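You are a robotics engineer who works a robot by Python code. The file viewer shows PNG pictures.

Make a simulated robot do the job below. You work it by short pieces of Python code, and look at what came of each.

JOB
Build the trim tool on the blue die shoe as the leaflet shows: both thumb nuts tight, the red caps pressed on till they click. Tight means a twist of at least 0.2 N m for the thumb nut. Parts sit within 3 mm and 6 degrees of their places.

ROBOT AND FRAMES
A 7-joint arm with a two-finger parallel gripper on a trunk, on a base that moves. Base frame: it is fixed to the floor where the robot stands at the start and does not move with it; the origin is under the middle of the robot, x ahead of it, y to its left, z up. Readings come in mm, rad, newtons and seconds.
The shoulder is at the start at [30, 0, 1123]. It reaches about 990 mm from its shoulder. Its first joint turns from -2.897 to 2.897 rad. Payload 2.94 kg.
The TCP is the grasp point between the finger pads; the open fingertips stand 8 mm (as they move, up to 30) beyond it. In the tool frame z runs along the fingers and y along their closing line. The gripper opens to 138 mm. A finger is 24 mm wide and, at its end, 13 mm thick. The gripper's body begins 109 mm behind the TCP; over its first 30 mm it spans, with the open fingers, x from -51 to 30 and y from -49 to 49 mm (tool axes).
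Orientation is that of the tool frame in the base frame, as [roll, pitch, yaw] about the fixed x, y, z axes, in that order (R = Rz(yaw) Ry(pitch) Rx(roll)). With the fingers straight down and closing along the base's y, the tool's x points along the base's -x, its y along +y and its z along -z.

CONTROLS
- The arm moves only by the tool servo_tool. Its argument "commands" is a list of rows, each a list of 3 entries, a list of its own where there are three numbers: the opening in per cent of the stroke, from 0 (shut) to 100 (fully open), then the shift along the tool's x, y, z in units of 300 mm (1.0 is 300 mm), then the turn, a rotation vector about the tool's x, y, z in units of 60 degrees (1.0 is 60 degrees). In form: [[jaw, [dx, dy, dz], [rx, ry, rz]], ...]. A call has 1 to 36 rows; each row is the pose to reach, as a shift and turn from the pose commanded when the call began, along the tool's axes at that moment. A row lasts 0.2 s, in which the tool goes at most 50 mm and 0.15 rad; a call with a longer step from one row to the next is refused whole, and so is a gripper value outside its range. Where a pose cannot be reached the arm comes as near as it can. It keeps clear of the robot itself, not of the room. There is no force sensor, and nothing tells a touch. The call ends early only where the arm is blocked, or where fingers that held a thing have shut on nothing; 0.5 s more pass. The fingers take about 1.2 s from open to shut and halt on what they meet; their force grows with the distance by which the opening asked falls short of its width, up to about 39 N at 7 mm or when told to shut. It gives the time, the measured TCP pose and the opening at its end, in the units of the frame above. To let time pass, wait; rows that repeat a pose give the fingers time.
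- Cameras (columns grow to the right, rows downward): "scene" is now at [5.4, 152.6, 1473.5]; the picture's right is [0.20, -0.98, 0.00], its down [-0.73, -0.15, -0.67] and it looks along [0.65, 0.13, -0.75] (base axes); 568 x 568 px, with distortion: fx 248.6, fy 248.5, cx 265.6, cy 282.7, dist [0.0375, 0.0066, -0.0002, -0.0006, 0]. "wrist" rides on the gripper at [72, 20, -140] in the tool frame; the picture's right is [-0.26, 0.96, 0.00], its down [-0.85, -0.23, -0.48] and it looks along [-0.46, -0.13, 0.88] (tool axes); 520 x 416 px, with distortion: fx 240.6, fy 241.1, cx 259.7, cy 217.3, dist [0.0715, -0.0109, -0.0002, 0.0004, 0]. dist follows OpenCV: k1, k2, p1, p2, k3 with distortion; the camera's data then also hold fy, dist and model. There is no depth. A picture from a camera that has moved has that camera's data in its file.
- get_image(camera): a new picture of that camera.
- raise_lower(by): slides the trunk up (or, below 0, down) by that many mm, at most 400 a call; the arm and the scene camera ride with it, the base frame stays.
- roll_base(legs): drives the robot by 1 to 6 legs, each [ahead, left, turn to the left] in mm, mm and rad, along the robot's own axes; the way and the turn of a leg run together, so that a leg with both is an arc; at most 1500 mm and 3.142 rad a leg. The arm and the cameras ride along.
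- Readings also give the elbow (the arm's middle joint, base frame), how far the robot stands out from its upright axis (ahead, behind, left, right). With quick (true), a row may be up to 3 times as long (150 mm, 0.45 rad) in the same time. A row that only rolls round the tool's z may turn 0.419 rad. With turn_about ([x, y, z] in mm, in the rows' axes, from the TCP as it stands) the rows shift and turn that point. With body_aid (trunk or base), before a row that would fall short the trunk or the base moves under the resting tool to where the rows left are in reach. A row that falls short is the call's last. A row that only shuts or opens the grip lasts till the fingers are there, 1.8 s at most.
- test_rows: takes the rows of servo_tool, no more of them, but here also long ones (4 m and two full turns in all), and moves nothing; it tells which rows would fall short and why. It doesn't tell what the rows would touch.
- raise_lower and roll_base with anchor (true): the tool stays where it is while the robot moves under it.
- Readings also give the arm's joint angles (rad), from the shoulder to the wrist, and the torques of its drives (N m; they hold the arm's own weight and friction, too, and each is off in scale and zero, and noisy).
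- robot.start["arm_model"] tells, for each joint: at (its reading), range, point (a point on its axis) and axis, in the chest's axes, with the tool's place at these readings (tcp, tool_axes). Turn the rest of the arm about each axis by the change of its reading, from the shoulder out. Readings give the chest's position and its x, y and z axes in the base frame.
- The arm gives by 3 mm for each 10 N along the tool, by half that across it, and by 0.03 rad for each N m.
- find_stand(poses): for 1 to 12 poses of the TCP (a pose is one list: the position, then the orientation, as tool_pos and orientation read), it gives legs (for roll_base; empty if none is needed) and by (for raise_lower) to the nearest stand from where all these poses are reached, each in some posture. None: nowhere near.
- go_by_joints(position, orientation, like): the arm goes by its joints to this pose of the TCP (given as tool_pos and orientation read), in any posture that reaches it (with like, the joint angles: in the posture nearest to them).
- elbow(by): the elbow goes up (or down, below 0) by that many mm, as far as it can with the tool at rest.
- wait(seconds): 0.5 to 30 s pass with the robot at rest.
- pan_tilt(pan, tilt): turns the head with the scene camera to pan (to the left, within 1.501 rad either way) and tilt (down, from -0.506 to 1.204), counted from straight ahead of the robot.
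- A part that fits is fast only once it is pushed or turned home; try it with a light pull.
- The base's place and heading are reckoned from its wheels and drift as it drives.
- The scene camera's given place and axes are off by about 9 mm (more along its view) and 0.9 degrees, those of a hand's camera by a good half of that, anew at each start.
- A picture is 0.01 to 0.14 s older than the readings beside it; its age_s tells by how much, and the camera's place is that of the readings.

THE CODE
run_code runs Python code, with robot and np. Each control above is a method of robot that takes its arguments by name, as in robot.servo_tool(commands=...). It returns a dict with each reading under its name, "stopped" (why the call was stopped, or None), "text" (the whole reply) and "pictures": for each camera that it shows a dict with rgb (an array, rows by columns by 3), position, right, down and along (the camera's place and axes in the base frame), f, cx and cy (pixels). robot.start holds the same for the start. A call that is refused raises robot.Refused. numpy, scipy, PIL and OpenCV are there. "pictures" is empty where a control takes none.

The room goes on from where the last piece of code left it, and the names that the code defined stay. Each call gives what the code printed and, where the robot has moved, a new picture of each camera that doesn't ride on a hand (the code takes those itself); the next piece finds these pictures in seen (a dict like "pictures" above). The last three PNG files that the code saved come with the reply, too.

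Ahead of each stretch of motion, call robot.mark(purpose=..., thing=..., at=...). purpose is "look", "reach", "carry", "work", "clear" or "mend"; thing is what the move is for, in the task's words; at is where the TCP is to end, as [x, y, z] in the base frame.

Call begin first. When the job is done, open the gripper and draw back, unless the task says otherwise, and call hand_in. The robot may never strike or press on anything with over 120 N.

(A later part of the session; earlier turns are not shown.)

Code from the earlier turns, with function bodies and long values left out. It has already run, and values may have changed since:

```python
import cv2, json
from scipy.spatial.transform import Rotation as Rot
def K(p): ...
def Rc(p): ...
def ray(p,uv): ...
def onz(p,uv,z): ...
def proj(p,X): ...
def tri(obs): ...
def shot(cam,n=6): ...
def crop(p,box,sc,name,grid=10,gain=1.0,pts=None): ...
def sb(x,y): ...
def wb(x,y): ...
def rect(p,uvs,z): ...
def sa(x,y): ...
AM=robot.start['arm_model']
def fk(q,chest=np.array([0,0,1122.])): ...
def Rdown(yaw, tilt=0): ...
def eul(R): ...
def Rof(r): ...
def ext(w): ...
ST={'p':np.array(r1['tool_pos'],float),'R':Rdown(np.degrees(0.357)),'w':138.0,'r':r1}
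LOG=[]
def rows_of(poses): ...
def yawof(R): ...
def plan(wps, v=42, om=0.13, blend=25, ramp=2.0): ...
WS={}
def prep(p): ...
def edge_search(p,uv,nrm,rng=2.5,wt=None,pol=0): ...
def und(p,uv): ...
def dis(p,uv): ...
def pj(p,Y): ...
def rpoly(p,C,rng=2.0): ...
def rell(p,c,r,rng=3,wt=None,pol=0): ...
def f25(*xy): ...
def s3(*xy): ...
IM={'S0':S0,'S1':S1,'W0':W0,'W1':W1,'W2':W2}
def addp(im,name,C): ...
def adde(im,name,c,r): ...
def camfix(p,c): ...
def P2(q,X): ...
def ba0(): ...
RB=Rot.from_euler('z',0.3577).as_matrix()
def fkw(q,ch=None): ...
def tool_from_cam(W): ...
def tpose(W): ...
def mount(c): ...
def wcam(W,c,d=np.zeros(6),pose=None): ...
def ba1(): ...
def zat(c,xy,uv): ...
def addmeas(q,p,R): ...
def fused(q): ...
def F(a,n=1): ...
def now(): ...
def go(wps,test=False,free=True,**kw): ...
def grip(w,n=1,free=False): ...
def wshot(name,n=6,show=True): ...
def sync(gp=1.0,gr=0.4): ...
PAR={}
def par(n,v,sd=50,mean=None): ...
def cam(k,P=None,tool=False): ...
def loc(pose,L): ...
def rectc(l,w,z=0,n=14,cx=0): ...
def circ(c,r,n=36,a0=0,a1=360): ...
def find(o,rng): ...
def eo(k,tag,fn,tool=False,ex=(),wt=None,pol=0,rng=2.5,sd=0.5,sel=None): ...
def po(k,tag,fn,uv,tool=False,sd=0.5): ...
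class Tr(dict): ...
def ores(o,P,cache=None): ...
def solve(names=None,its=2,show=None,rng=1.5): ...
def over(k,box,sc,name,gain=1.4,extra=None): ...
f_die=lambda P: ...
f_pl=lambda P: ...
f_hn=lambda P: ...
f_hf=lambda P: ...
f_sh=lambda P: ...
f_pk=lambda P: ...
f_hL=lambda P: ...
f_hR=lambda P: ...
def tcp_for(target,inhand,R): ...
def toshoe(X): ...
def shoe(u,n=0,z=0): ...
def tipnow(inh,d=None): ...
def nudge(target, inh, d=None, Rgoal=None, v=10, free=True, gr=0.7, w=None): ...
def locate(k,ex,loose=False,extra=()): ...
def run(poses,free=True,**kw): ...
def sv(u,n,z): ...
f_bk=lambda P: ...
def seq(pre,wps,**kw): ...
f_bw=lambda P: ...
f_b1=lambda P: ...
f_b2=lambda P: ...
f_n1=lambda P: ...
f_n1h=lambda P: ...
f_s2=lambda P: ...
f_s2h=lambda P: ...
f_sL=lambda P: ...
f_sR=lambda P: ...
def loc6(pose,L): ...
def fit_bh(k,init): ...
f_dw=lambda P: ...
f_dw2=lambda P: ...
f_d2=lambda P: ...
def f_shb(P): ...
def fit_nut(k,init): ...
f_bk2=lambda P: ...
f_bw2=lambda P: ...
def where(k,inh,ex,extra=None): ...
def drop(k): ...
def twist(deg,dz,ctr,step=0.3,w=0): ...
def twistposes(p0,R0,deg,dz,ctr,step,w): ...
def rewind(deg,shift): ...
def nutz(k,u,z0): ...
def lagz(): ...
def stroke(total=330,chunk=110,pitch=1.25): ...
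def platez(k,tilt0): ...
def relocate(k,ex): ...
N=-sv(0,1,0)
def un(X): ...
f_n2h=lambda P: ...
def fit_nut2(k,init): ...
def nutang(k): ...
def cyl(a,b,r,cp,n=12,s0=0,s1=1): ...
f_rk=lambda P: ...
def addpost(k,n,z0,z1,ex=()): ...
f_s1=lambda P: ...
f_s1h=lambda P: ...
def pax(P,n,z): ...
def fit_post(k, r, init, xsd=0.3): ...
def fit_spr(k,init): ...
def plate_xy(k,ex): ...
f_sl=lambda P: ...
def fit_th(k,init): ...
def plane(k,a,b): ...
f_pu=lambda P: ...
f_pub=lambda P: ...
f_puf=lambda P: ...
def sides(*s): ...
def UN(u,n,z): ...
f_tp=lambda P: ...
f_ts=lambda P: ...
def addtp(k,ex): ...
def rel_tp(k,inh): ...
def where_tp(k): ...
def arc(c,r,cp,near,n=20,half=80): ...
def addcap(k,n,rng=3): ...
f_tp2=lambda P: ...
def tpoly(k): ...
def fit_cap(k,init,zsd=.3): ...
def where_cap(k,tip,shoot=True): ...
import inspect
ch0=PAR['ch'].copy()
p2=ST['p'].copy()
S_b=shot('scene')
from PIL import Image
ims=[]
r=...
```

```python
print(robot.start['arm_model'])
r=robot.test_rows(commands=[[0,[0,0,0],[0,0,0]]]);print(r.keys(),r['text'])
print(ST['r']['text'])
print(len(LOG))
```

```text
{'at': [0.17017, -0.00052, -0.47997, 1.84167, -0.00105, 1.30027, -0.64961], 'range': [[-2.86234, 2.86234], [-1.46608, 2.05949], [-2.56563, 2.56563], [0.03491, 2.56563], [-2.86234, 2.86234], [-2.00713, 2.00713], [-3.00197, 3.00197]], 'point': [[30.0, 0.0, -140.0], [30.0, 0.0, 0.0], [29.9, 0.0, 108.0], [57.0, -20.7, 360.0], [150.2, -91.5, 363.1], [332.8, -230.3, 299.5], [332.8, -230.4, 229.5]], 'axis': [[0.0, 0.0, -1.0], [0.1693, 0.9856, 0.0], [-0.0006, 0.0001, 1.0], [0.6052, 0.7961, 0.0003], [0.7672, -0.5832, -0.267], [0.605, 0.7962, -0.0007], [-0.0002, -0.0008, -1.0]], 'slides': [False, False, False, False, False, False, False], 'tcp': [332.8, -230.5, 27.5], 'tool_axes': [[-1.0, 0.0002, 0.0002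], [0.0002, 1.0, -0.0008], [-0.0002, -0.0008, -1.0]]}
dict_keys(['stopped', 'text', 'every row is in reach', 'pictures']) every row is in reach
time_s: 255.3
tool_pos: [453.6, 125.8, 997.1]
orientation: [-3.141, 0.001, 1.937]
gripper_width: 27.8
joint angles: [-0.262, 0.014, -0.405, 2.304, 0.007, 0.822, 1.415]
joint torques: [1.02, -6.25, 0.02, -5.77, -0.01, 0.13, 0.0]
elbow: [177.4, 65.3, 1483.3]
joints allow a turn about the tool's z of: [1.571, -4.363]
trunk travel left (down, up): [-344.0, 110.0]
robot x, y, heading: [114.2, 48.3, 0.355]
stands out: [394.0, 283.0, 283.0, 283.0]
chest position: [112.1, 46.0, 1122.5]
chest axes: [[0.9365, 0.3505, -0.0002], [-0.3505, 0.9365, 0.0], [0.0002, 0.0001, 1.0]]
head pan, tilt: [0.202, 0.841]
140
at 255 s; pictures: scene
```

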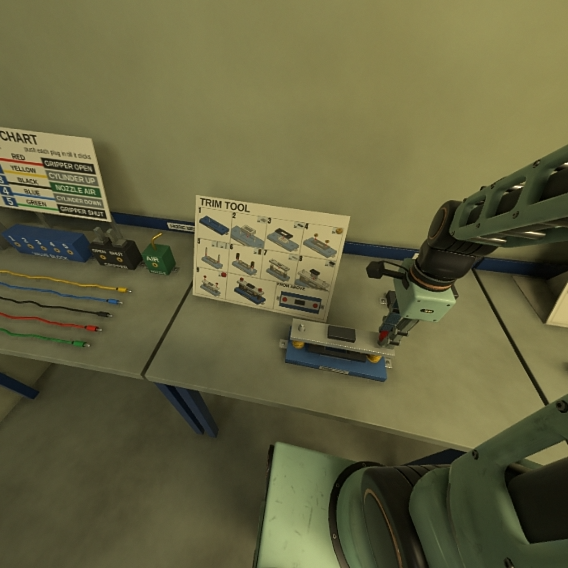

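```python
def jac(q):
    T=np.eye(4);A=[];Pp=[]
    for i in range(7):
        a=np.array(AM['axis'][i],float);a/=np.linalg.norm(a);pt=np.array(AM['point'][i])
        A.append(T[:3,:3]@a);Pp.append((T@np.r_[pt,1])[:3])
        R=Rot.from_rotvec(a*(q[i]-AM['at'][i])).as_matrix();M=np.eye(4);M[:3,:3]=R;M[:3,3]=pt-R@pt;T=T@M
    return np.array(A),np.array(Pp)/1000,(T@np.r_[AM['tcp'],1])[:3]/1000,T[:3,:3]@np.array(AM['tool_axes']).T
def gfeat(q,j):
    A,Pp,t,R=jac(q);g=np.array([0,0,1.])
    pts=([Pp[3]] if j<3 else [])+([Pp[4],Pp[5]] if j<4 else [])+[t]
    return np.r_[[A[j]@np.cross(x-Pp[j],g) for x in pts],A[j]@np.cross(R[:,0]*.01,g),A[j]@np.cross(R[:,1]*.01,g),1]
free=[i for i,(p,R,w,r) in enumerate(LOG) if (w>30 and abs(w-r['gripper_width'])<2) or r['time_s'] in (248.8,198.6,200.1,210.2,41.1)]
GW={};GS={}
for j in range(7):
    X=np.array([gfeat(LOG[i][3]['joint angles'],j) for i in free]);y=np.array([LOG[i][3]['joint torques'][j] for i in free])
    w_=np.linalg.solve(X.T@X+1e-4*np.eye(X.shape[1]),X.T@y);GW[j]=w_;GS[j]=np.sqrt(((X@w_-y)**2).sum()/(len(y)-len(w_)));print(j,F(w_,2),GS[j].round(3))
def force(r,off=25,tq=None):
    q=r['joint angles'];A,Pp,t,R=jac(q);x=t+R[:,2]*off/1000
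    d=np.array(r['joint torques'] if tq is None else tq)-np.array([gfeat(q,j)@GW[j] for j in range(7)]);sd=np.array([GS[j] for j in range(7)])
    J=np.array([np.r_[np.cross(A[j],x-Pp[j]),A[j]] for j in range(7)])/sd[:,None]
    C=np.linalg.inv(J.T@J+np.diag([1e-4]*3+[1/.05**2]*3));f=C@J.T@(d/sd)
    return np.r_[RB@f[:3],RB@f[3:]],np.sqrt(np.diag(C)),d
for p,R,w,r in LOG[-50:]:
    f,s,d=force(r);print(r['time_s'],F(p),w,r['gripper_width'],'F by hand',F(f[:3]),'+-',s[2].round(1),F(d,2))
```

```text
0 [0.00 0.00 0.00 0.00 0.00 0.00 0.91] 0.432
1 [6.81 16.25 16.16 -1.00 -9.18 1.53 1.31] 0.343
2 [2.14 28.62 3.73 1.83 19.87 7.27 0.03] 0.178
3 [12.41 8.34 4.67 8.87 3.90 -0.10] 0.235
4 [7.71 -1.05 1.87 0.02] 0.075
5 [7.36 2.25 0.34 -0.13] 0.078
6 [-0.01 -0.05 -0.95 0.01] 0.056
169.8 [681.6 115.3 959.3] 30 30.1 F by hand [0.3 0.1 -0.8] +- 0.5 [0.07 0.40 0.07 0.10 0.04 -0.07 -0.02]
170.5 [681.6 115.3 959.3] 0 15.9 F by hand [0.3 -0.0 -0.4] +- 0.5 [0.07 0.52 0.03 -0.29 -0.03 -0.03 0.01]
174.7 [385.1 301.1 984.8] 0 15.9 F by hand [-0.1 -0.3 2.5] +- 0.7 [-0.77 -0.50 0.04 -0.70 -0.11 0.13 0.06]
176.1 [384.9 302.3 974.3] 0 15.9 F by hand [0.4 0.0 0.4] +- 0.7 [-0.21 0.11 -0.10 -0.43 -0.05 -0.05 0.04]
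177.4 [384.9 302.3 956.3] 0 15.9 F by hand [1.4 0.3 -3.9] +- 0.8 [-0.05 1.31 -0.30 0.23 -0.15 -0.34 0.12]
178.1 [384.9 302.3 950.3] 0 15.9 F by hand [1.3 1.3 -15.1] +- 0.8 [-0.49 4.94 0.09 2.85 -0.07 -0.53 0.07]
178.9 [384.9 302.3 957.8] 36 35.7 F by hand [-0.1 -0.1 0.1] +- 0.8 [0.21 -0.06 -0.03 0.06 0.03 0.03 -0.00]
182.5 [706.6 49.6 959.3] 36 35.7 F by hand [0.3 0.1 0.5] +- 0.5 [0.09 -0.35 0.14 -0.26 -0.02 -0.08 0.01]
183.2 [706.6 49.6 959.3] 0 20.9 F by hand [-0.2 0.1 0.1] +- 0.5 [-0.14 0.41 -0.05 -0.23 0.07 0.11 -0.00]
186.8 [451.8 125.6 985.2] 0 20.9 F by hand [-0.2 -0.2 2.8] +- 0.8 [0.28 -0.79 -0.07 -0.68 -0.03 0.06 0.01]
187.5 [448.6 125.3 981.7] 0 20.9 F by hand [-0.1 -0.2 2.0] +- 0.8 [-0.38 -0.53 -0.03 -0.52 -0.06 0.03 0.03]
188.6 [449.4 126.2 973.7] 0 20.9 F by hand [-1.5 -0.7 4.0] +- 0.8 [0.23 -0.84 -0.21 -0.24 -0.05 0.50 0.03]
190.2 [449.4 126.2 952.7] 0 20.9 F by hand [0.1 -0.2 -11.2] +- 0.8 [0.15 3.57 -0.16 2.74 0.02 0.01 -0.02]
190.9 [449.4 126.2 958.2] 40 39.9 F by hand [-0.3 0.0 1.4] +- 0.8 [-0.09 -0.24 0.04 -0.32 -0.00 0.09 -0.03]
194.0 [610.2 203.9 920.0] 48 48.0 F by hand [-0.0 0.4 0.2] +- 0.6 [0.31 -0.31 0.39 -0.00 0.04 -0.04 -0.04]
195.1 [610.2 203.9 920.0] 25 31.0 F by hand [0.1 -0.1 0.0] +- 0.6 [-0.28 0.26 -0.08 -0.22 -0.02 0.02 0.06]
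198.6 [451.9 126.8 1041.3] 25 31.0 F by hand [0.2 -0.2 0.1] +- 0.7 [-0.18 -0.17 0.06 -0.02 -0.13 -0.04 -0.03]
200.1 [451.5 127.2 1005.3] 25 31.0 F by hand [-0.3 -0.1 1.1] +- 0.7 [-0.35 -0.31 -0.14 -0.11 0.00 0.10 -0.03]
201.7 [451.5 127.2 939.4] 25 31.0 F by hand [0.1 0.4 -1.6] +- 0.9 [-1.03 0.38 -0.04 0.32 0.08 -0.05 0.04]
202.3 [451.5 127.2 940.9] 48 48.3 F by hand [-0.3 -0.1 -0.4] +- 0.9 [0.18 0.32 -0.16 0.18 0.06 0.10 -0.09]
206.4 [322.7 542.3 919.0] 48 48.1 F by hand [0.2 0.1 0.4] +- 0.6 [0.25 -0.45 -0.08 0.01 -0.02 -0.07 -0.02]
207.4 [322.7 542.3 919.0] 25 30.9 F by hand [-0.5 0.0 0.2] +- 0.6 [-0.57 0.16 0.33 -0.18 0.05 0.08 -0.02]
210.2 [384.9 301.6 1043.6] 25 30.9 F by hand [0.3 0.0 0.9] +- 0.7 [0.56 0.01 -0.19 -0.53 0.03 -0.04 -0.00]
212.3 [384.9 302.1 940.1] 25 30.9 F by hand [0.1 -0.3 -0.8] +- 0.8 [0.50 0.09 -0.17 0.39 -0.01 0.01 -0.10]
212.9 [384.9 302.1 941.3] 50 49.6 F by hand [0.1 -0.1 -0.1] +- 0.8 [-0.52 -0.03 0.01 0.07 -0.10 -0.01 0.09]
217.1 [545.5 -132.4 912.0] 72 71.5 F by hand [-0.6 0.2 1.3] +- 0.7 [-0.92 -0.07 -0.15 -0.21 -0.11 0.20 0.04]
218.3 [545.2 -132.7 889.5] 66 65.8 F by hand [-0.4 -0.5 0.4] +- 0.7 [-0.85 -0.12 -0.46 0.14 -0.14 -0.04 0.08]
219.4 [545.2 -132.7 889.5] 0 53.6 F by hand [1.1 -1.1 -2.1] +- 0.7 [1.35 0.43 0.03 -0.26 -0.02 -0.44 -0.19]
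224.0 [418.7 213.7 1016.4] 0 53.6 F by hand [-0.2 0.2 3.3] +- 0.7 [-0.62 -0.62 0.31 -1.11 -0.04 0.06 0.10]
225.5 [418.9 214.2 989.4] 0 53.6 F by hand [-0.3 0.5 3.0] +- 0.8 [-0.17 -1.23 0.14 -0.65 0.14 -0.02 -0.04]
226.9 [419.5 214.5 965.9] 0 53.6 F by hand [0.8 1.1 -1.0] +- 0.8 [0.28 0.13 -0.08 -0.42 0.23 -0.35 -0.25]
227.4 [419.5 214.5 967.4] 70 69.9 F by hand [-0.2 -0.0 0.6] +- 0.8 [-0.71 0.35 0.14 -0.32 -0.07 0.10 0.09]
231.2 [712.4 251.6 946.0] 48 48.3 F by hand [0.1 0.1 -0.3] +- 0.5 [0.34 0.11 0.00 0.10 0.06 -0.03 -0.05]
232.4 [710.3 250.8 923.4] 44 44.5 F by hand [-0.3 0.3 -0.0] +- 0.5 [0.37 0.24 0.34 -0.16 0.08 0.08 -0.06]
233.1 [710.3 250.8 923.4] 20 30.0 F by hand [-0.3 -0.1 0.1] +- 0.5 [-0.15 0.46 -0.22 -0.23 0.10 0.14 0.07]
237.1 [419.6 213.9 1020.2] 20 30.0 F by hand [-0.5 0.2 3.9] +- 0.7 [0.07 -1.06 0.09 -1.07 0.13 0.10 -0.03]
238.0 [419.2 214.3 1014.5] 20 30.0 F by hand [0.1 0.2 1.3] +- 0.7 [0.16 -0.45 -0.01 -0.43 0.07 -0.05 -0.07]
238.9 [419.8 214.1 1010.0] 20 30.0 F by hand [-0.0 0.1 2.1] +- 0.7 [0.03 -0.87 0.21 -0.50 -0.04 -0.02 -0.06]
240.5 [419.8 214.1 980.4] 20 30.0 F by hand [0.4 2.0 -3.6] +- 0.8 [-0.15 0.63 0.25 0.40 0.40 -0.41 -0.23]
241.1 [419.8 214.1 975.9] 20 30.0 F by hand [1.8 1.4 -11.0] +- 0.8 [-0.09 3.76 -0.10 1.44 0.17 -0.59 -0.14]
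242.0 [419.8 214.1 981.4] 46 45.3 F by hand [-0.3 0.2 0.7] +- 0.8 [-0.30 0.13 0.19 -0.25 0.03 0.09 0.03]
244.0 [446.2 37.3 1030.0] 44 45.3 F by hand [0.1 0.1 -0.5] +- 0.7 [-0.73 -0.17 0.01 0.21 -0.03 -0.05 0.04]
245.7 [438.5 -9.8 889.9] 44 45.3 F by hand [0.0 -0.8 0.4] +- 1.0 [0.36 -0.23 -0.29 -0.06 -0.08 -0.15 -0.06]
246.4 [438.5 -9.8 889.9] 0 27.8 F by hand [-0.1 0.2 -0.1] +- 1.0 [-0.25 -0.26 0.09 0.30 0.01 0.02 0.05]
248.8 [453.2 126.1 1009.2] 0 27.8 F by hand [0.0 -0.1 -0.1] +- 0.8 [-0.24 -0.44 0.05 0.27 -0.07 -0.04 0.10]
250.2 [452.7 125.5 1004.2] 0 27.8 F by hand [-0.1 0.2 0.1] +- 0.8 [-0.57 -0.21 0.26 0.05 -0.06 -0.01 0.08]
251.6 [452.7 126.1 996.2] 0 27.8 F by hand [0.5 1.6 -3.9] +- 0.8 [-0.80 1.23 0.54 0.51 0.28 -0.23 0.08]
252.8 [452.7 126.1 986.2] 0 27.8 F by hand [5.0 2.5 -23.6] +- 0.8 [-0.23 6.61 0.38 3.53 0.37 -1.59 -0.03]
253.8 [452.7 126.1 979.2] 0 27.8 F by hand [4.3 2.4 -31.3] +- 0.8 [-1.13 9.75 0.42 5.72 0.34 -1.23 0.06]
255.3 [452.7 126.1 998.7] 0 27.8 F by hand [-0.8 -0.3 3.6] +- 0.8 [0.11 -0.71 0.02 -0.68 -0.03 0.27 -0.01]
at 255 s; pictures: none, as the robot has not moved
```

```python
ims=[]
for k in list(WS)[-34:]:
    c=cam(k);s=k+' '+F(c['T'][0])+' %.0f'%yawof(c['T'][1])+(' d' if 'd'+k in PAR else '')
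    for t in ('tR','tL'):
        v=PAR[t]-c['position'];s+='  '+t+' '+F(P2(c,PAR[t][None])[0])+' dist %.0f ang %.0f'%(np.linalg.norm(v),np.degrees(np.arctan2(np.hypot(*v[:2]),-v[2])))
    print(s)
```

```text
W57 [705.0 51.2 960.2] 21 d  tR [1795.3 -2738.3] dist 232 ang 60  tL [-12394.8 11091.2] dist 381 ang 72
W58 [705.1 51.0 960.3] 21 d  tR [1787.5 -2717.2] dist 233 ang 60  tL [-13083.6 11680.8] dist 381 ang 72
W59 [454.7 126.4 985.0] 21 d  tR [269.0 206.9] dist 158 ang 26  tL [636.1 118.5] dist 236 ang 53
W60 [449.3 125.0 982.7] 21  tR [270.2 216.2] dist 158 ang 28  tL [635.8 131.1] dist 235 ang 53
W61 [450.5 126.6 973.8] 21  tR [268.4 221.1] dist 150 ang 30  tL [659.9 131.7] dist 229 ang 55
W62 [450.8 126.5 958.3] 21  tR [269.1 234.0] dist 136 ang 33  tL [711.4 138.0] dist 221 ang 58
W63 [609.0 204.8 919.4] 5 d  tR [-494.4 -534.6] dist 143 ang 58  tL [-1152.3 4304.9] dist 194 ang 67
W64 [452.1 126.2 1041.8] -65  tR [269.0 180.1] dist 211 ang 20  tL [196.5 -215.9] dist 231 ang 31
W65 [452.5 127.1 941.3] -65  tR [272.3 251.2] dist 122 ang 37  tL [16.4 -978.5] dist 153 ang 50
W66 [321.9 542.6 919.7] -60 d  tR [280.6 563.8] dist 514 ang 82  tL [265.0 501.5] dist 330 ang 76
W67 [384.8 301.2 1044.9] -62  tR [287.4 322.8] dist 328 ang 52  tL [268.5 177.4] dist 214 ang 19
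W68 [385.3 301.6 941.9] -62  tR [298.9 433.4] dist 278 ang 69  tL [271.6 246.8] dist 122 ang 36
W69 [545.8 -132.3 912.8] 21 d  tR [1450.2 97.5] dist 280 ang 76  tL [3553.4 -295.0] dist 461 ang 81
W70 [545.7 -133.0 890.2] 21  tR [2093.4 108.3] dist 275 ang 80  tL [8806.6 -899.8] dist 458 ang 84
W71 [418.5 213.2 1016.0] -69  tR [293.5 281.0] dist 238 ang 43  tL [231.0 40.9] dist 176 ang 9
W72 [417.9 213.7 990.0] -69  tR [297.4 302.6] dist 221 ang 49  tL [225.6 33.4] dist 149 ang 10
W73 [419.8 213.9 968.0] -69  tR [298.9 325.9] dist 207 ang 53  tL [213.0 24.1] dist 128 ang 13
W74 [714.2 253.1 946.7] 7 d  tR [-3414.3 -4568.7] dist 254 ang 66  tL [171.1 2523.9] dist 282 ang 68
W75 [710.4 252.6 923.9] 7 d  tR [5577.9 6555.9] dist 242 ang 71  tL [212.4 1558.1] dist 270 ang 73
W76 [711.4 251.9 923.7] 7  tR [4768.4 5646.7] dist 242 ang 71  tL [208.0 1535.0] dist 271 ang 73
W77 [420.4 213.3 1021.4] -69 d  tR [291.5 276.8] dist 242 ang 43  tL [228.0 42.5] dist 182 ang 10
W78 [419.5 214.1 1014.9] -69  tR [292.9 282.2] dist 238 ang 44  tL [228.0 42.6] dist 175 ang 9
W79 [420.3 215.0 1010.9] -69  tR [292.3 286.0] dist 235 ang 45  tL [225.8 43.3] dist 171 ang 10
W80 [420.2 214.1 981.4] -69 d  tR [296.5 311.3] dist 215 ang 50  tL [217.0 31.0] dist 142 ang 12
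W81 [420.9 214.6 981.4] -69  tR [295.6 311.8] dist 215 ang 50  tL [215.1 32.4] dist 142 ang 12
W82 [446.5 36.5 1030.4] -69 d  tR [296.0 50.9] dist 189 ang 8  tL [160.0 -791.7] dist 276 ang 47
W83 [439.0 -10.3 890.1] -69 d  tR [1130.8 -1783.7] dist 85 ang 57  tL [314.3 1059.0] dist 250 ang 79
W84 [438.8 -11.5 890.4] -69  tR [1159.9 -1879.1] dist 86 ang 57  tL [315.2 1059.9] dist 251 ang 79
W85 [453.9 126.5 1006.9] -69 d  tR [267.6 196.6] dist 178 ang 24  tL [133.4 -295.9] dist 203 ang 36
W86 [453.2 124.6 1003.3] -69 d  tR [268.9 196.4] dist 174 ang 24  tL [130.2 -318.5] dist 201 ang 37
W87 [452.9 125.6 996.3] -69 d  tR [269.5 201.7] dist 168 ang 25  tL [121.4 -343.1] dist 195 ang 38
W88 [453.4 125.5 996.3] -69 d  tR [268.9 201.5] dist 168 ang 25  tL [120.7 -342.7] dist 195 ang 38
W89 [453.7 125.8 994.4] -69 d  tR [268.2 203.0] dist 167 ang 25  tL [116.0 -347.9] dist 194 ang 38
W90 [453.4 125.7 997.5] -69 d  tR [268.6 201.1] dist 170 ang 25  tL [121.8 -335.7] dist 196 ang 38
at 255 s; pictures: none, as the robot has not moved
```

```python
ims=[]
for k,t,r_ in [('W65','tR',10.5),('W68','tL',8),('W68','tR',10.5),('W72','tR',10.5),('W73','tR',10.5),('W81','tR',10.5),('W62','tR',10.5),('W64','tR',10.5)]:
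    c=cam(k);x,y=P2(c,(PAR[t]-[0,0,6])[None])[0];h=30 if np.linalg.norm(PAR[t]-c['position'])<150 else 20;x0,y0=int(x)-h,int(y)-h;sc=360//(2*h)
    if y0+2*h>416: continue
    a=np.clip(WS[k]['rgb'][y0:y0+2*h,x0:x0+2*h].astype(float)*1.3,0,255).astype(np.uint8);a=cv2.resize(a,None,fx=sc,fy=sc,interpolation=cv2.INTER_CUBIC);b=a.copy()
    for X,col in[(circ(PAR[t],4.2),(255,0,0)),(circ(PAR[t]-[0,0,9.6],4.8),(0,0,255)),(circ(PAR[t]-[0,0,9.6],r_),(255,0,255))]:
        for u,v in P2(c,X[:36]): cv2.circle(b,(int((u-x0+.5)*sc),int((v-y0+.5)*sc)),1,col,-1)
    cv2.putText(a,k+t,(3,15),0,.5,(255,255,255));ims.append(np.vstack([a,b]))
Image.fromarray(np.hstack(ims[:4])).save('m.png');Image.fromarray(np.hstack(ims[4:])).save('m2.png')
```

```text
at 255 s; pictures: m.png, m2.png
```

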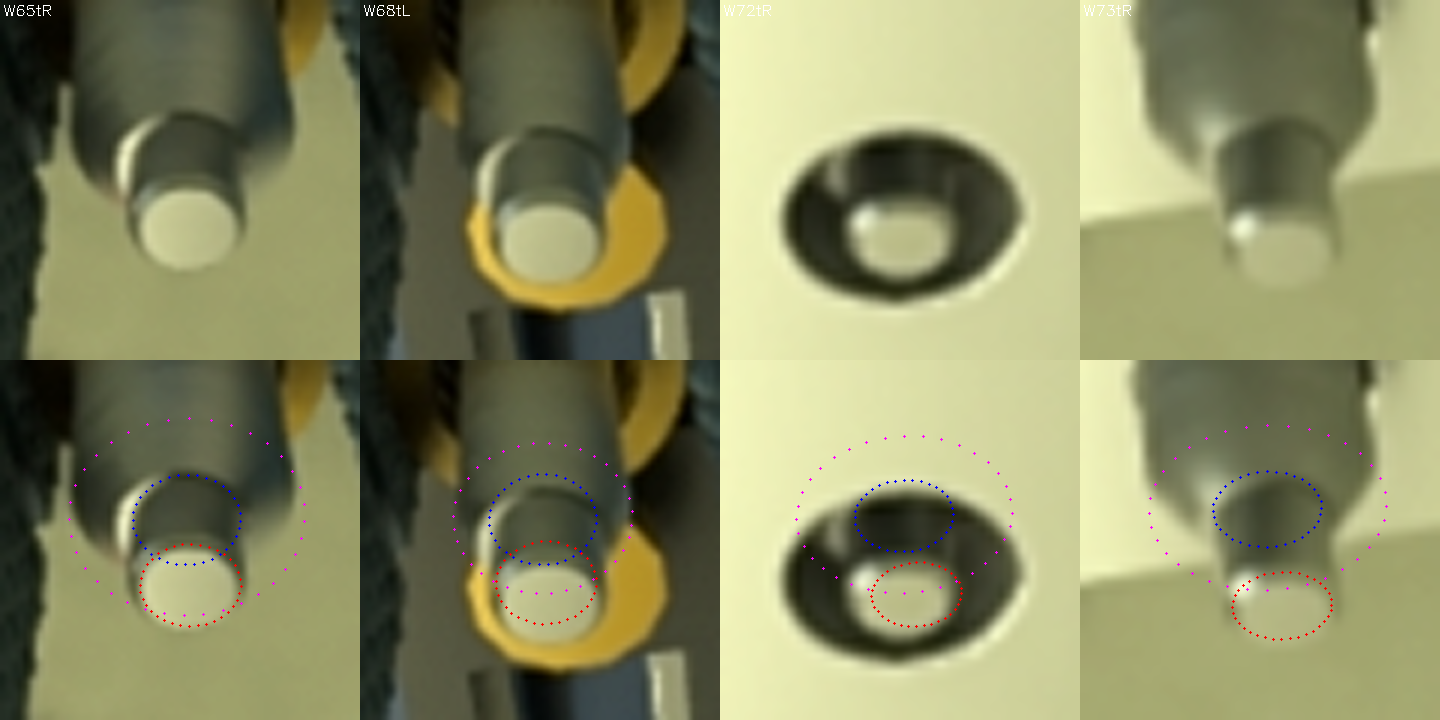

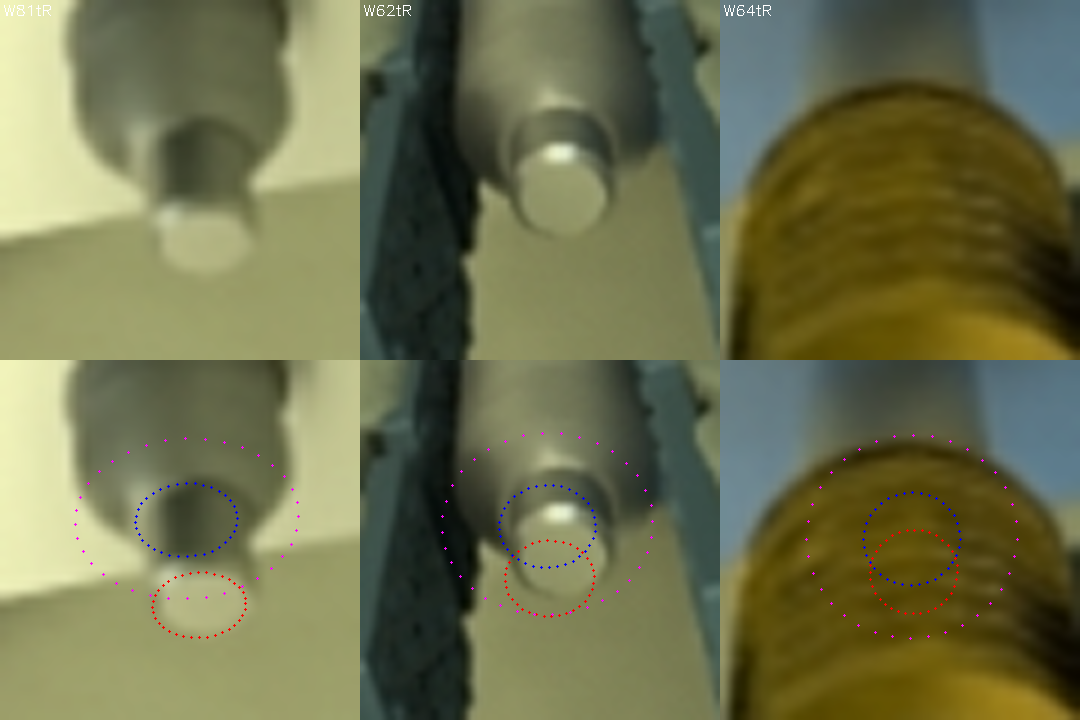

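```python
ks=[]
for k in WS:
    c=cam(k);Y=(PAR['c2']-c['position'])@c['R']
    if Y[2]>0:
        x,y=P2(c,PAR['c2'][None])[0]
        if -20<x<540 and -20<y<436 and np.hypot(*Y[:2])<2*Y[2]: print(k,F(un(c['position'])),round(x),round(y));ks.append(k)
print(list(IM))
for yaw,tl in[(-69,0),(21,0),(21,8)]:
    R=Rdown(yaw,tl);p=tcp_for(np.r_[PAR['c2'][:2],858.6],np.array([0,0,31.6]),R)
    print(yaw,tl,robot.find_stand(poses=[list(map(float,p))+list(map(float,eul(R))),list(map(float,p+[0,0,40]))+list(map(float,eul(R)))])['text'])
```

```text
Traceback (most recent call last):
  File "code112", line 6, in <module>
    if -20<x<540 and -20<y<436 and np.hypot(*Y[:2])<2*Y[2]: print(k,F(un(c['position'])),round(x),round(y));ks.append(k)
                                                                    ~^^^^^^^^^^^^^^^^^^^
  File "code17", line 12, in F
    def F(a,n=1): return '['+' '.join(('%.'+str(n)+'f')%v for v in np.ravel(a))+']'
                             ~~~~~~~~^^^^^^^^^^^^^^^^^^^^^^^^^^^^^^^^^^^^^^^^^^
  File "code17", line 12, in <genexpr>
    def F(a,n=1): return '['+' '.join(('%.'+str(n)+'f')%v for v in np.ravel(a))+']'
                                      ~~~~~~~~~~~~~~~~~^~
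TypeError: must be real number, not numpy.str_
at 255 s; pictures: none, as the robot has not moved
```

```python
ks=[]
for k in WS:
    c=cam(k);Y=(PAR['c2']-c['position'])@c['R']
    if Y[2]>0:
        x,y=P2(c,PAR['c2'][None])[0]
        if -20<x<540 and -20<y<436 and np.hypot(*Y[:2])<2*Y[2]: print(k,un(c['position']),round(x),round(y));ks.append(k)
print(list(IM))
for yaw,tl in[(-69,0),(21,0),(21,8)]:
    R=Rdown(yaw,tl);p=tcp_for(np.r_[PAR['c2'][:2],858.6],np.array([0,0,31.6]),R)
    print(yaw,tl,robot.find_stand(poses=[list(map(float,p))+list(map(float,eul(R))),list(map(float,p+[0,0,40]))+list(map(float,eul(R)))])['text'])
for i,k in enumerate(ks[-3:]): crop(WS[k],(0,0,520,416),2.5,'k%d.png'%i,grid=20,gain=1.4)
```

```text
W1 u -215.2 n 383.2 z 1281.8 513 263
W20 u 249.8 n 350.1 z 1056.0 78 409
W21 u 247.6 n 349.3 z 1025.0 63 436
W25 u 44.9 n 425.9 z 1072.7 101 373
W33 u 92.2 n 397.8 z 1065.7 292 410
W36 u -159.8 n 708.1 z 1170.9 294 273
W46 u -27.2 n 400.3 z 1067.3 320 420
W47 u -13.0 n 397.0 z 1067.2 374 414
W48 u 91.7 n 398.1 z 1066.9 293 409
W49 u 148.6 n 412.1 z 1067.2 524 347
W53 u 156.4 n 397.7 z 1115.4 343 366
W54 u 157.3 n 398.8 z 1106.1 343 371
W55 u 157.6 n 398.4 z 1090.0 346 383
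W56 u 158.1 n 399.6 z 1089.3 346 382
W59 u -31.1 n 399.7 z 1115.6 469 350
W60 u -30.4 n 394.3 z 1113.4 470 354
W61 u -29.5 n 395.5 z 1104.2 473 359
W62 u -29.9 n 396.1 z 1088.9 482 371
['S0', 'S1', 'W0', 'W1', 'W2', 'W3']
-69 0 legs: [[225.0, 0.0, 0.0]]
by: -200.0
21 0 legs: [[225.0, 0.0, 0.0]]
by: -200.0
21 8 legs: [[75.0, 75.0, 0.0]]
by: 0.0
at 255 s; pictures: scene, k0.png, k1.png, k2.png
```

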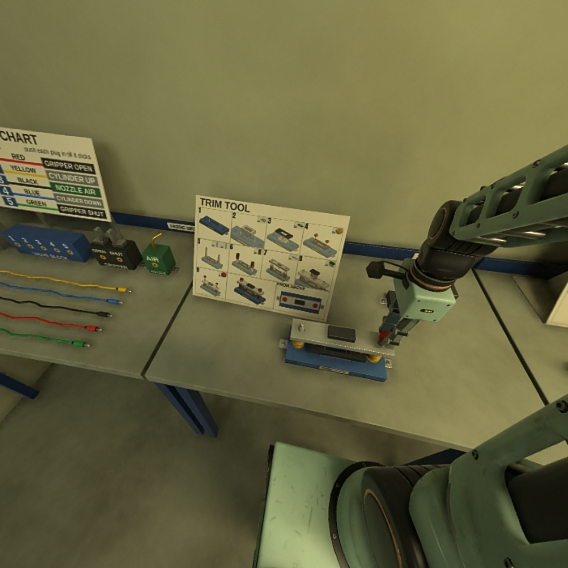

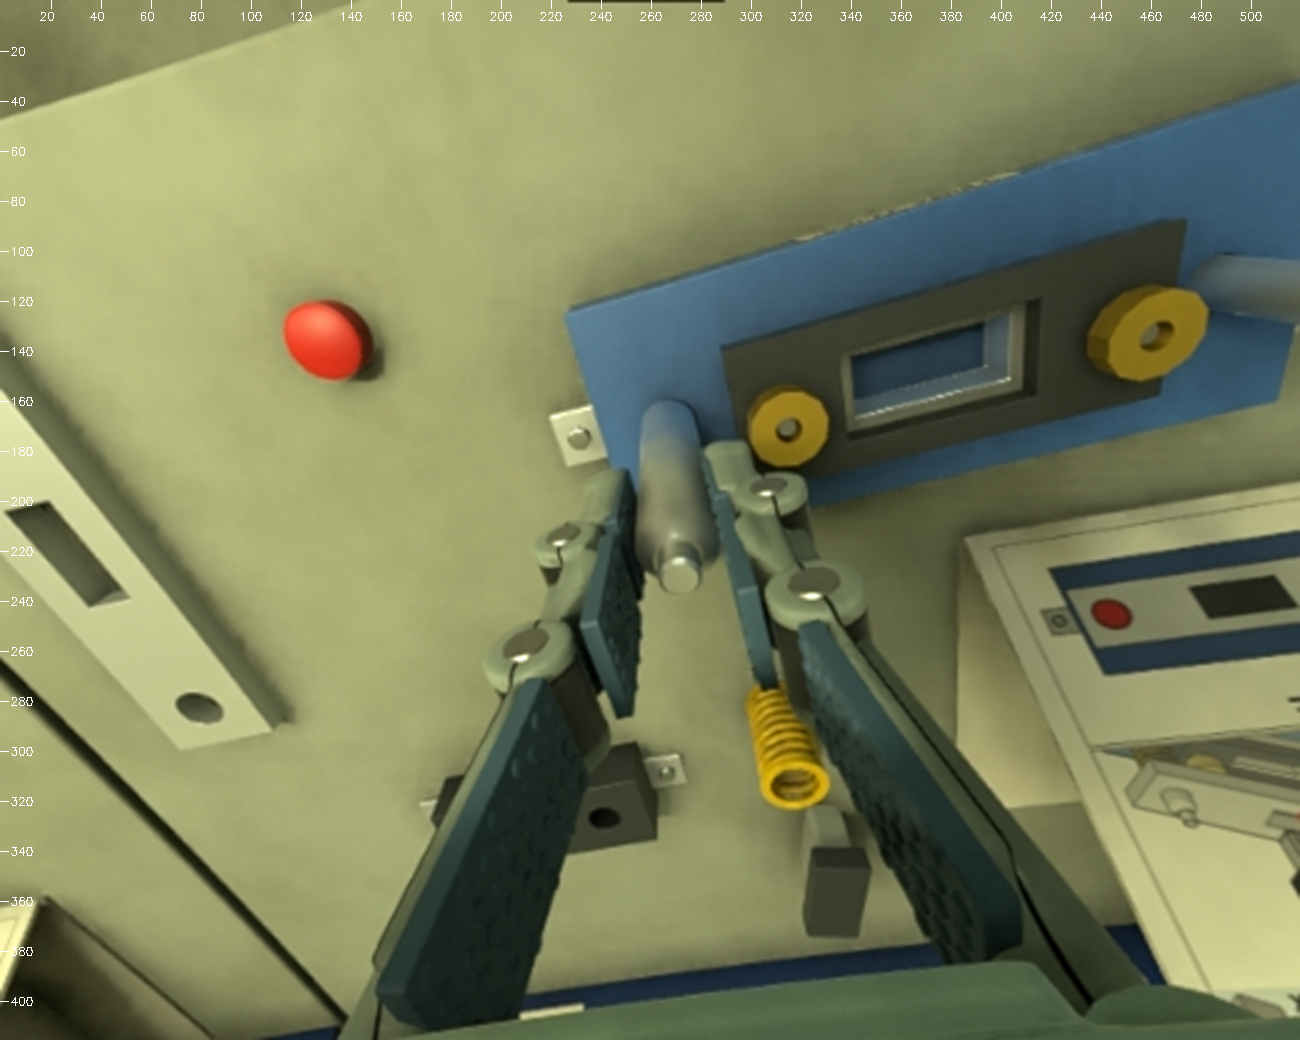

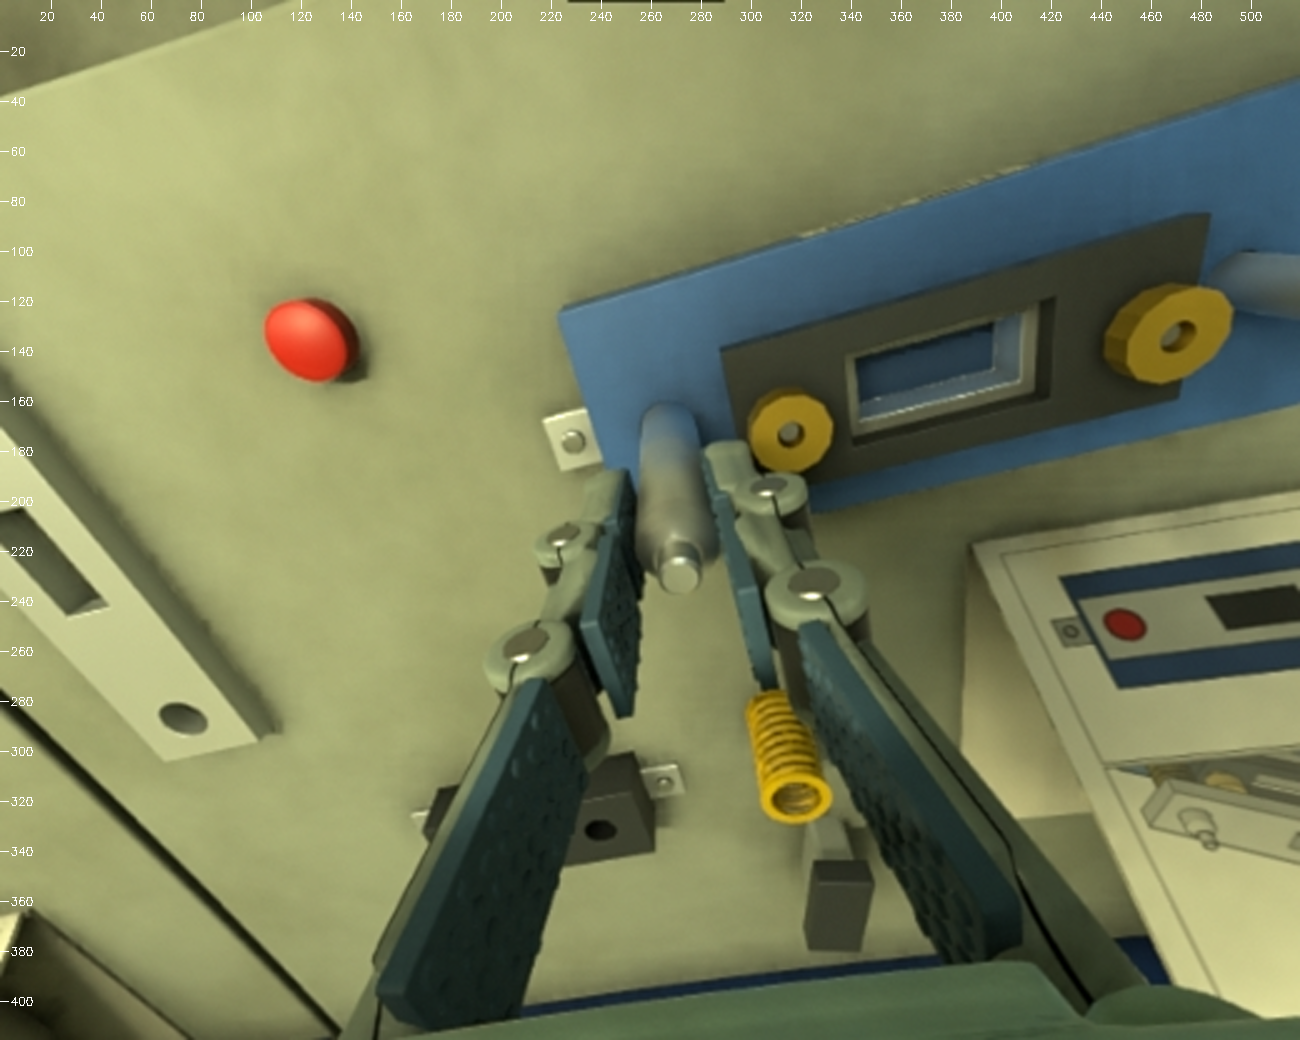

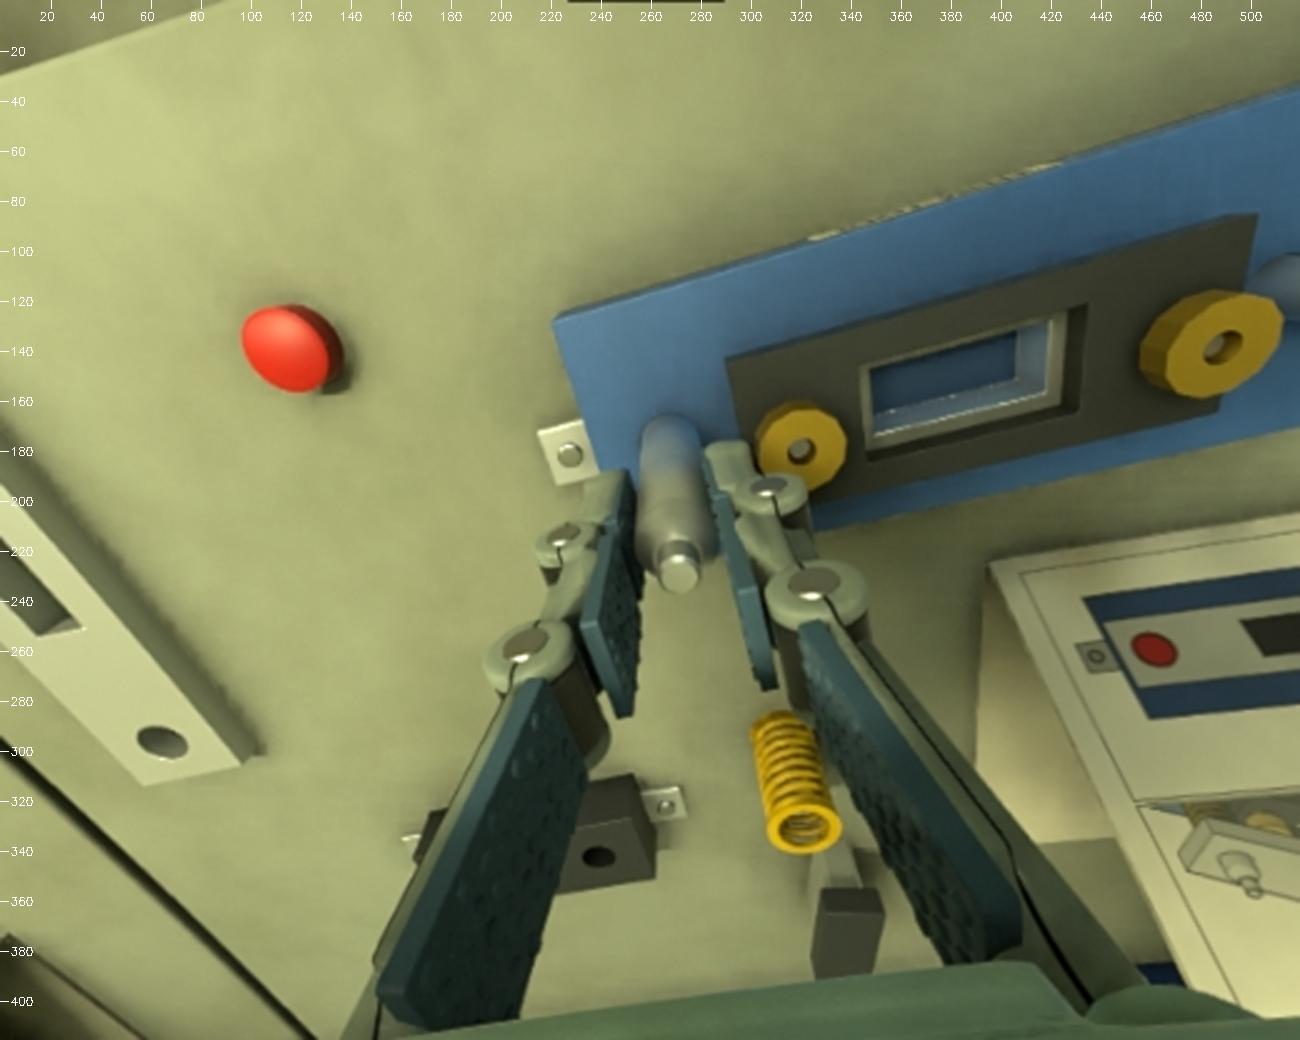

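```python
crop(WS['W36'],(0,0,520,416),2.5,'k0.png',grid=20,gain=1.4)
crop(WS['W36'],(200,170,440,400),5,'k1.png',grid=10,gain=1.6)
crop(WS['W1'],(0,0,520,416),2.5,'k2.png',grid=20,gain=1.4)
```

```text
at 255 s; pictures: k0.png, k1.png, k2.png
```

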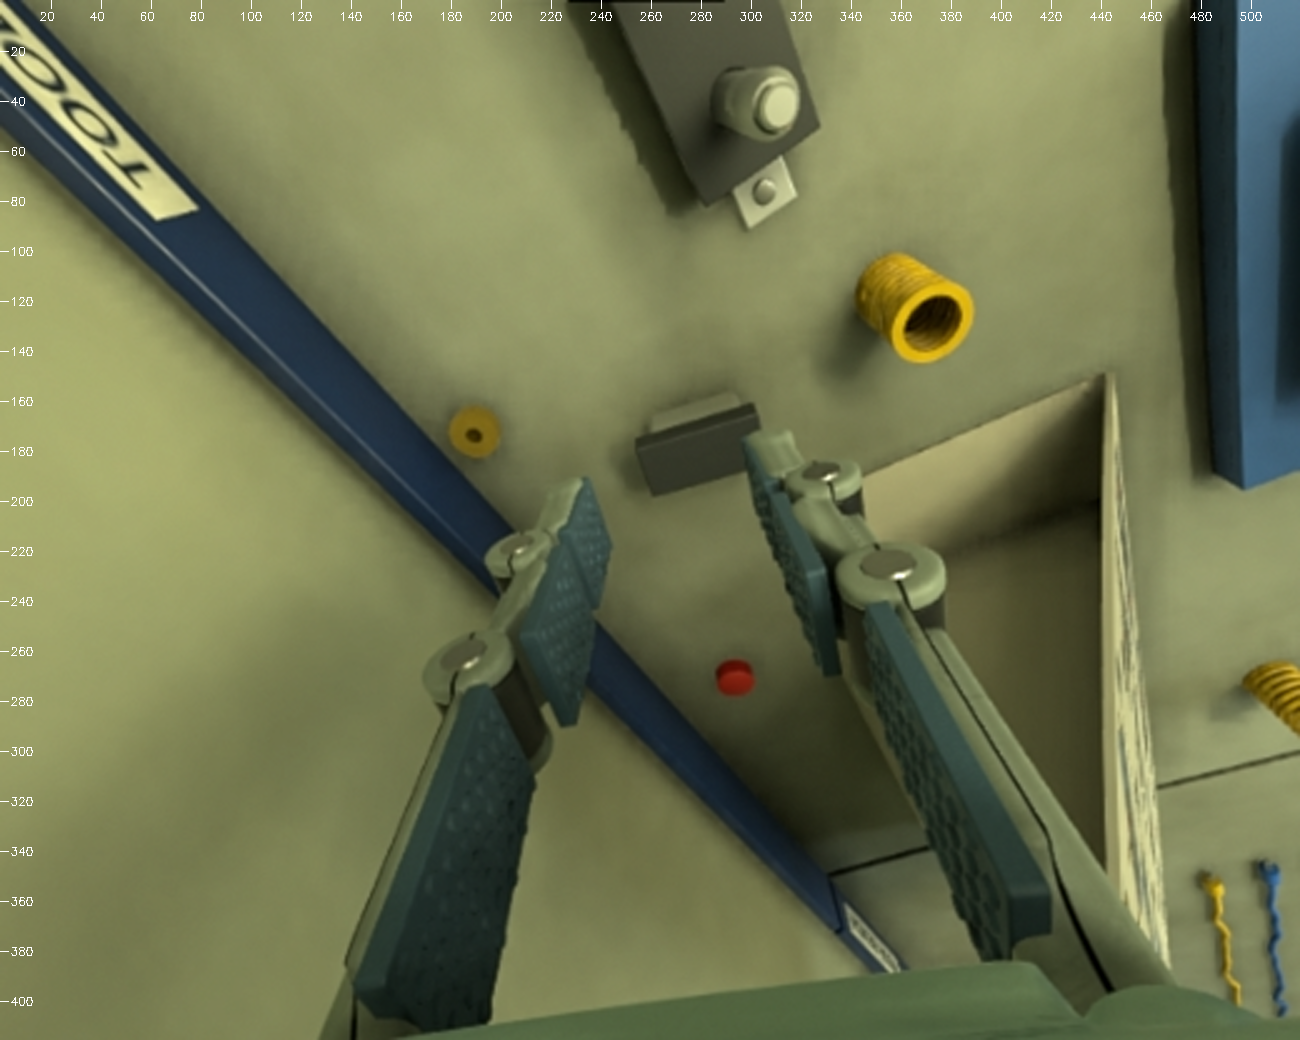

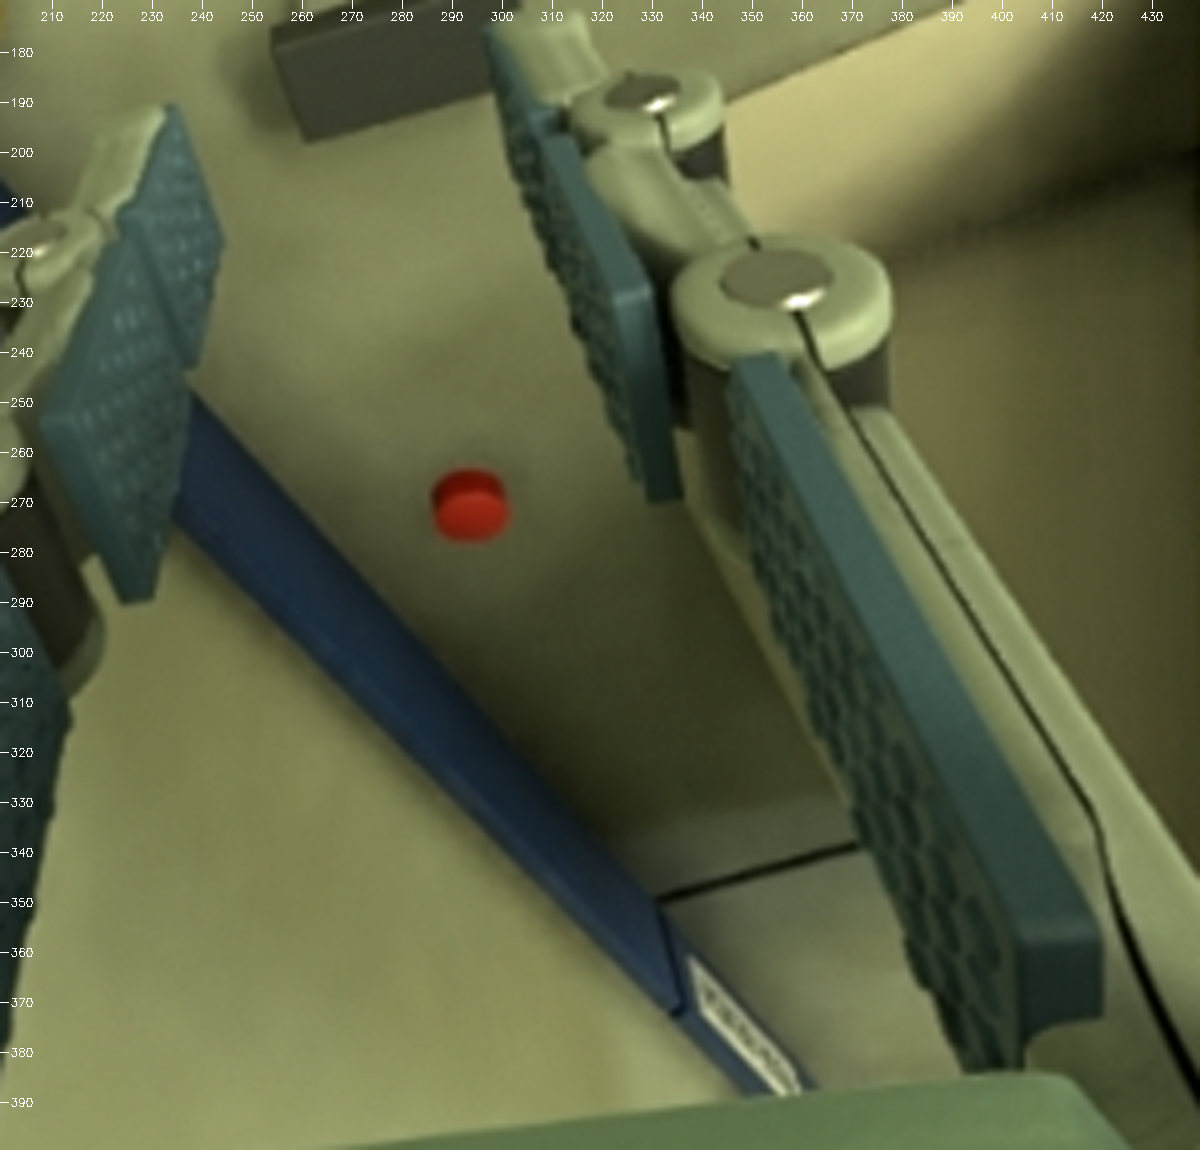

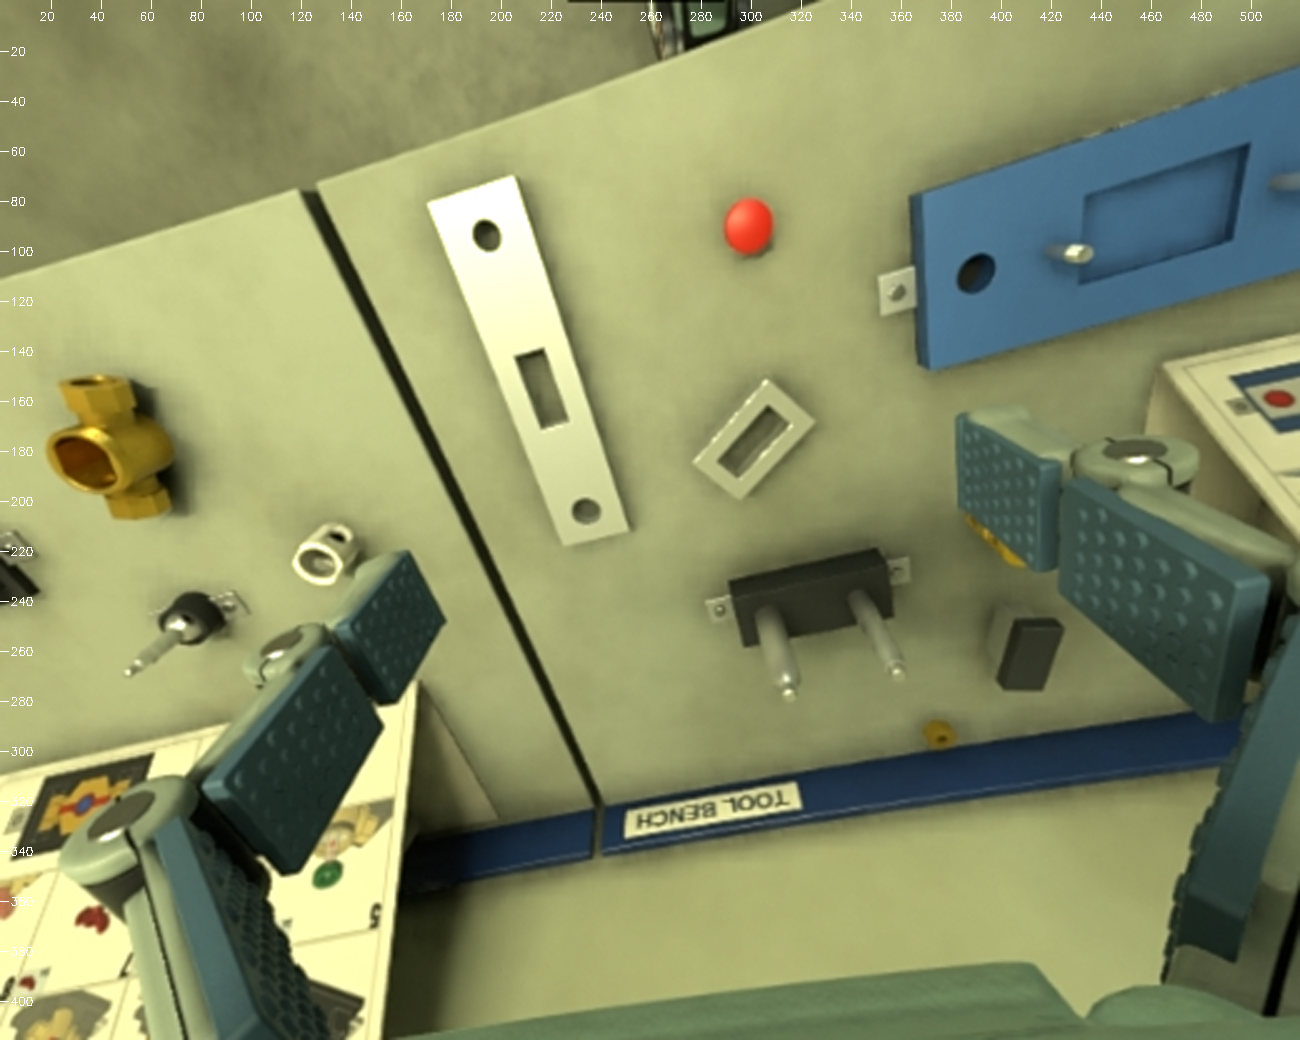

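```python
c=cam('W36')
for uv,z in[((80,83),858.4),((207,213),858.4),((331,350),858.4),((60,100),908),((130,171),908),((0,51),908),((198,236),908),((234,274),908),((345,190),860),((378,220),860),((440,200),860)]: print(uv,un(onz(c,uv,z)))
for yaw,tl in[(-69,0),(21,0),(21,5),(21,10)]:
  for back in (0,30,60,90):
    R=Rdown(yaw,tl);p=tcp_for(np.r_[PAR['c2'][:2],858.6],np.array([0,0,31.6]),R)-back*np.r_[N[:2],0]
    t=robot.test_rows(commands=rows_of([(ST['p']+[0,0,60],ST['R'],44),(UN(-60,760-back,960),R,44),(p+[0,0,30],R,44),(p,R,44)]))['text']
    print(yaw,tl,back,t.replace('\n',' | ')[:400])
r=LOG[59][3];print(r['joint angles'],r['elbow'],eul(LOG[59][1]),r['chest position'])
```

```text
(80, 83) u -218.3 n 892.0 z 858.4
(207, 213) u -10.5 n 886.6 z 858.4
(331, 350) u 514.0 n 887.3 z 858.4
(60, 100) u -209.2 n 891.1 z 908.0
(130, 171) u -127.1 n 894.7 z 908.0
(0, 51) u -254.7 n 897.1 z 908.0
(198, 236) u -9.5 n 894.0 z 908.0
(234, 274) u 84.6 n 897.5 z 908.0
(345, 190) u 65.1 n 687.1 z 860.0
(378, 220) u 147.3 n 661.3 z 860.0
(440, 200) u 158.3 n 573.6 z 860.0
-69 0 0 every row is in reach
-69 0 30 every row is in reach
-69 0 60 every row is in reach
-69 0 90 every row is in reach
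21 0 0 every row is in reach
21 0 30 every row is in reach
21 0 60 every row is in reach
21 0 90 every row is in reach
21 5 0 every row is in reach
21 5 30 every row is in reach
21 5 60 every row is in reach
21 5 90 every row is in reach
21 10 0 every row is in reach
21 10 30 every row is in reach
21 10 60 every row is in reach
21 10 90 every row is in reach
[-0.094, 0.955, -0.394, 1.227, 0.534, 0.742, -0.457] [426.6, 182.7, 1308.2] [np.float64(3.1415926535897927), np.float64(0.3141592653589793), np.float64(-2.775073510670984)] [112.6, 46.1, 1123.9]
at 255 s; pictures: scene
```

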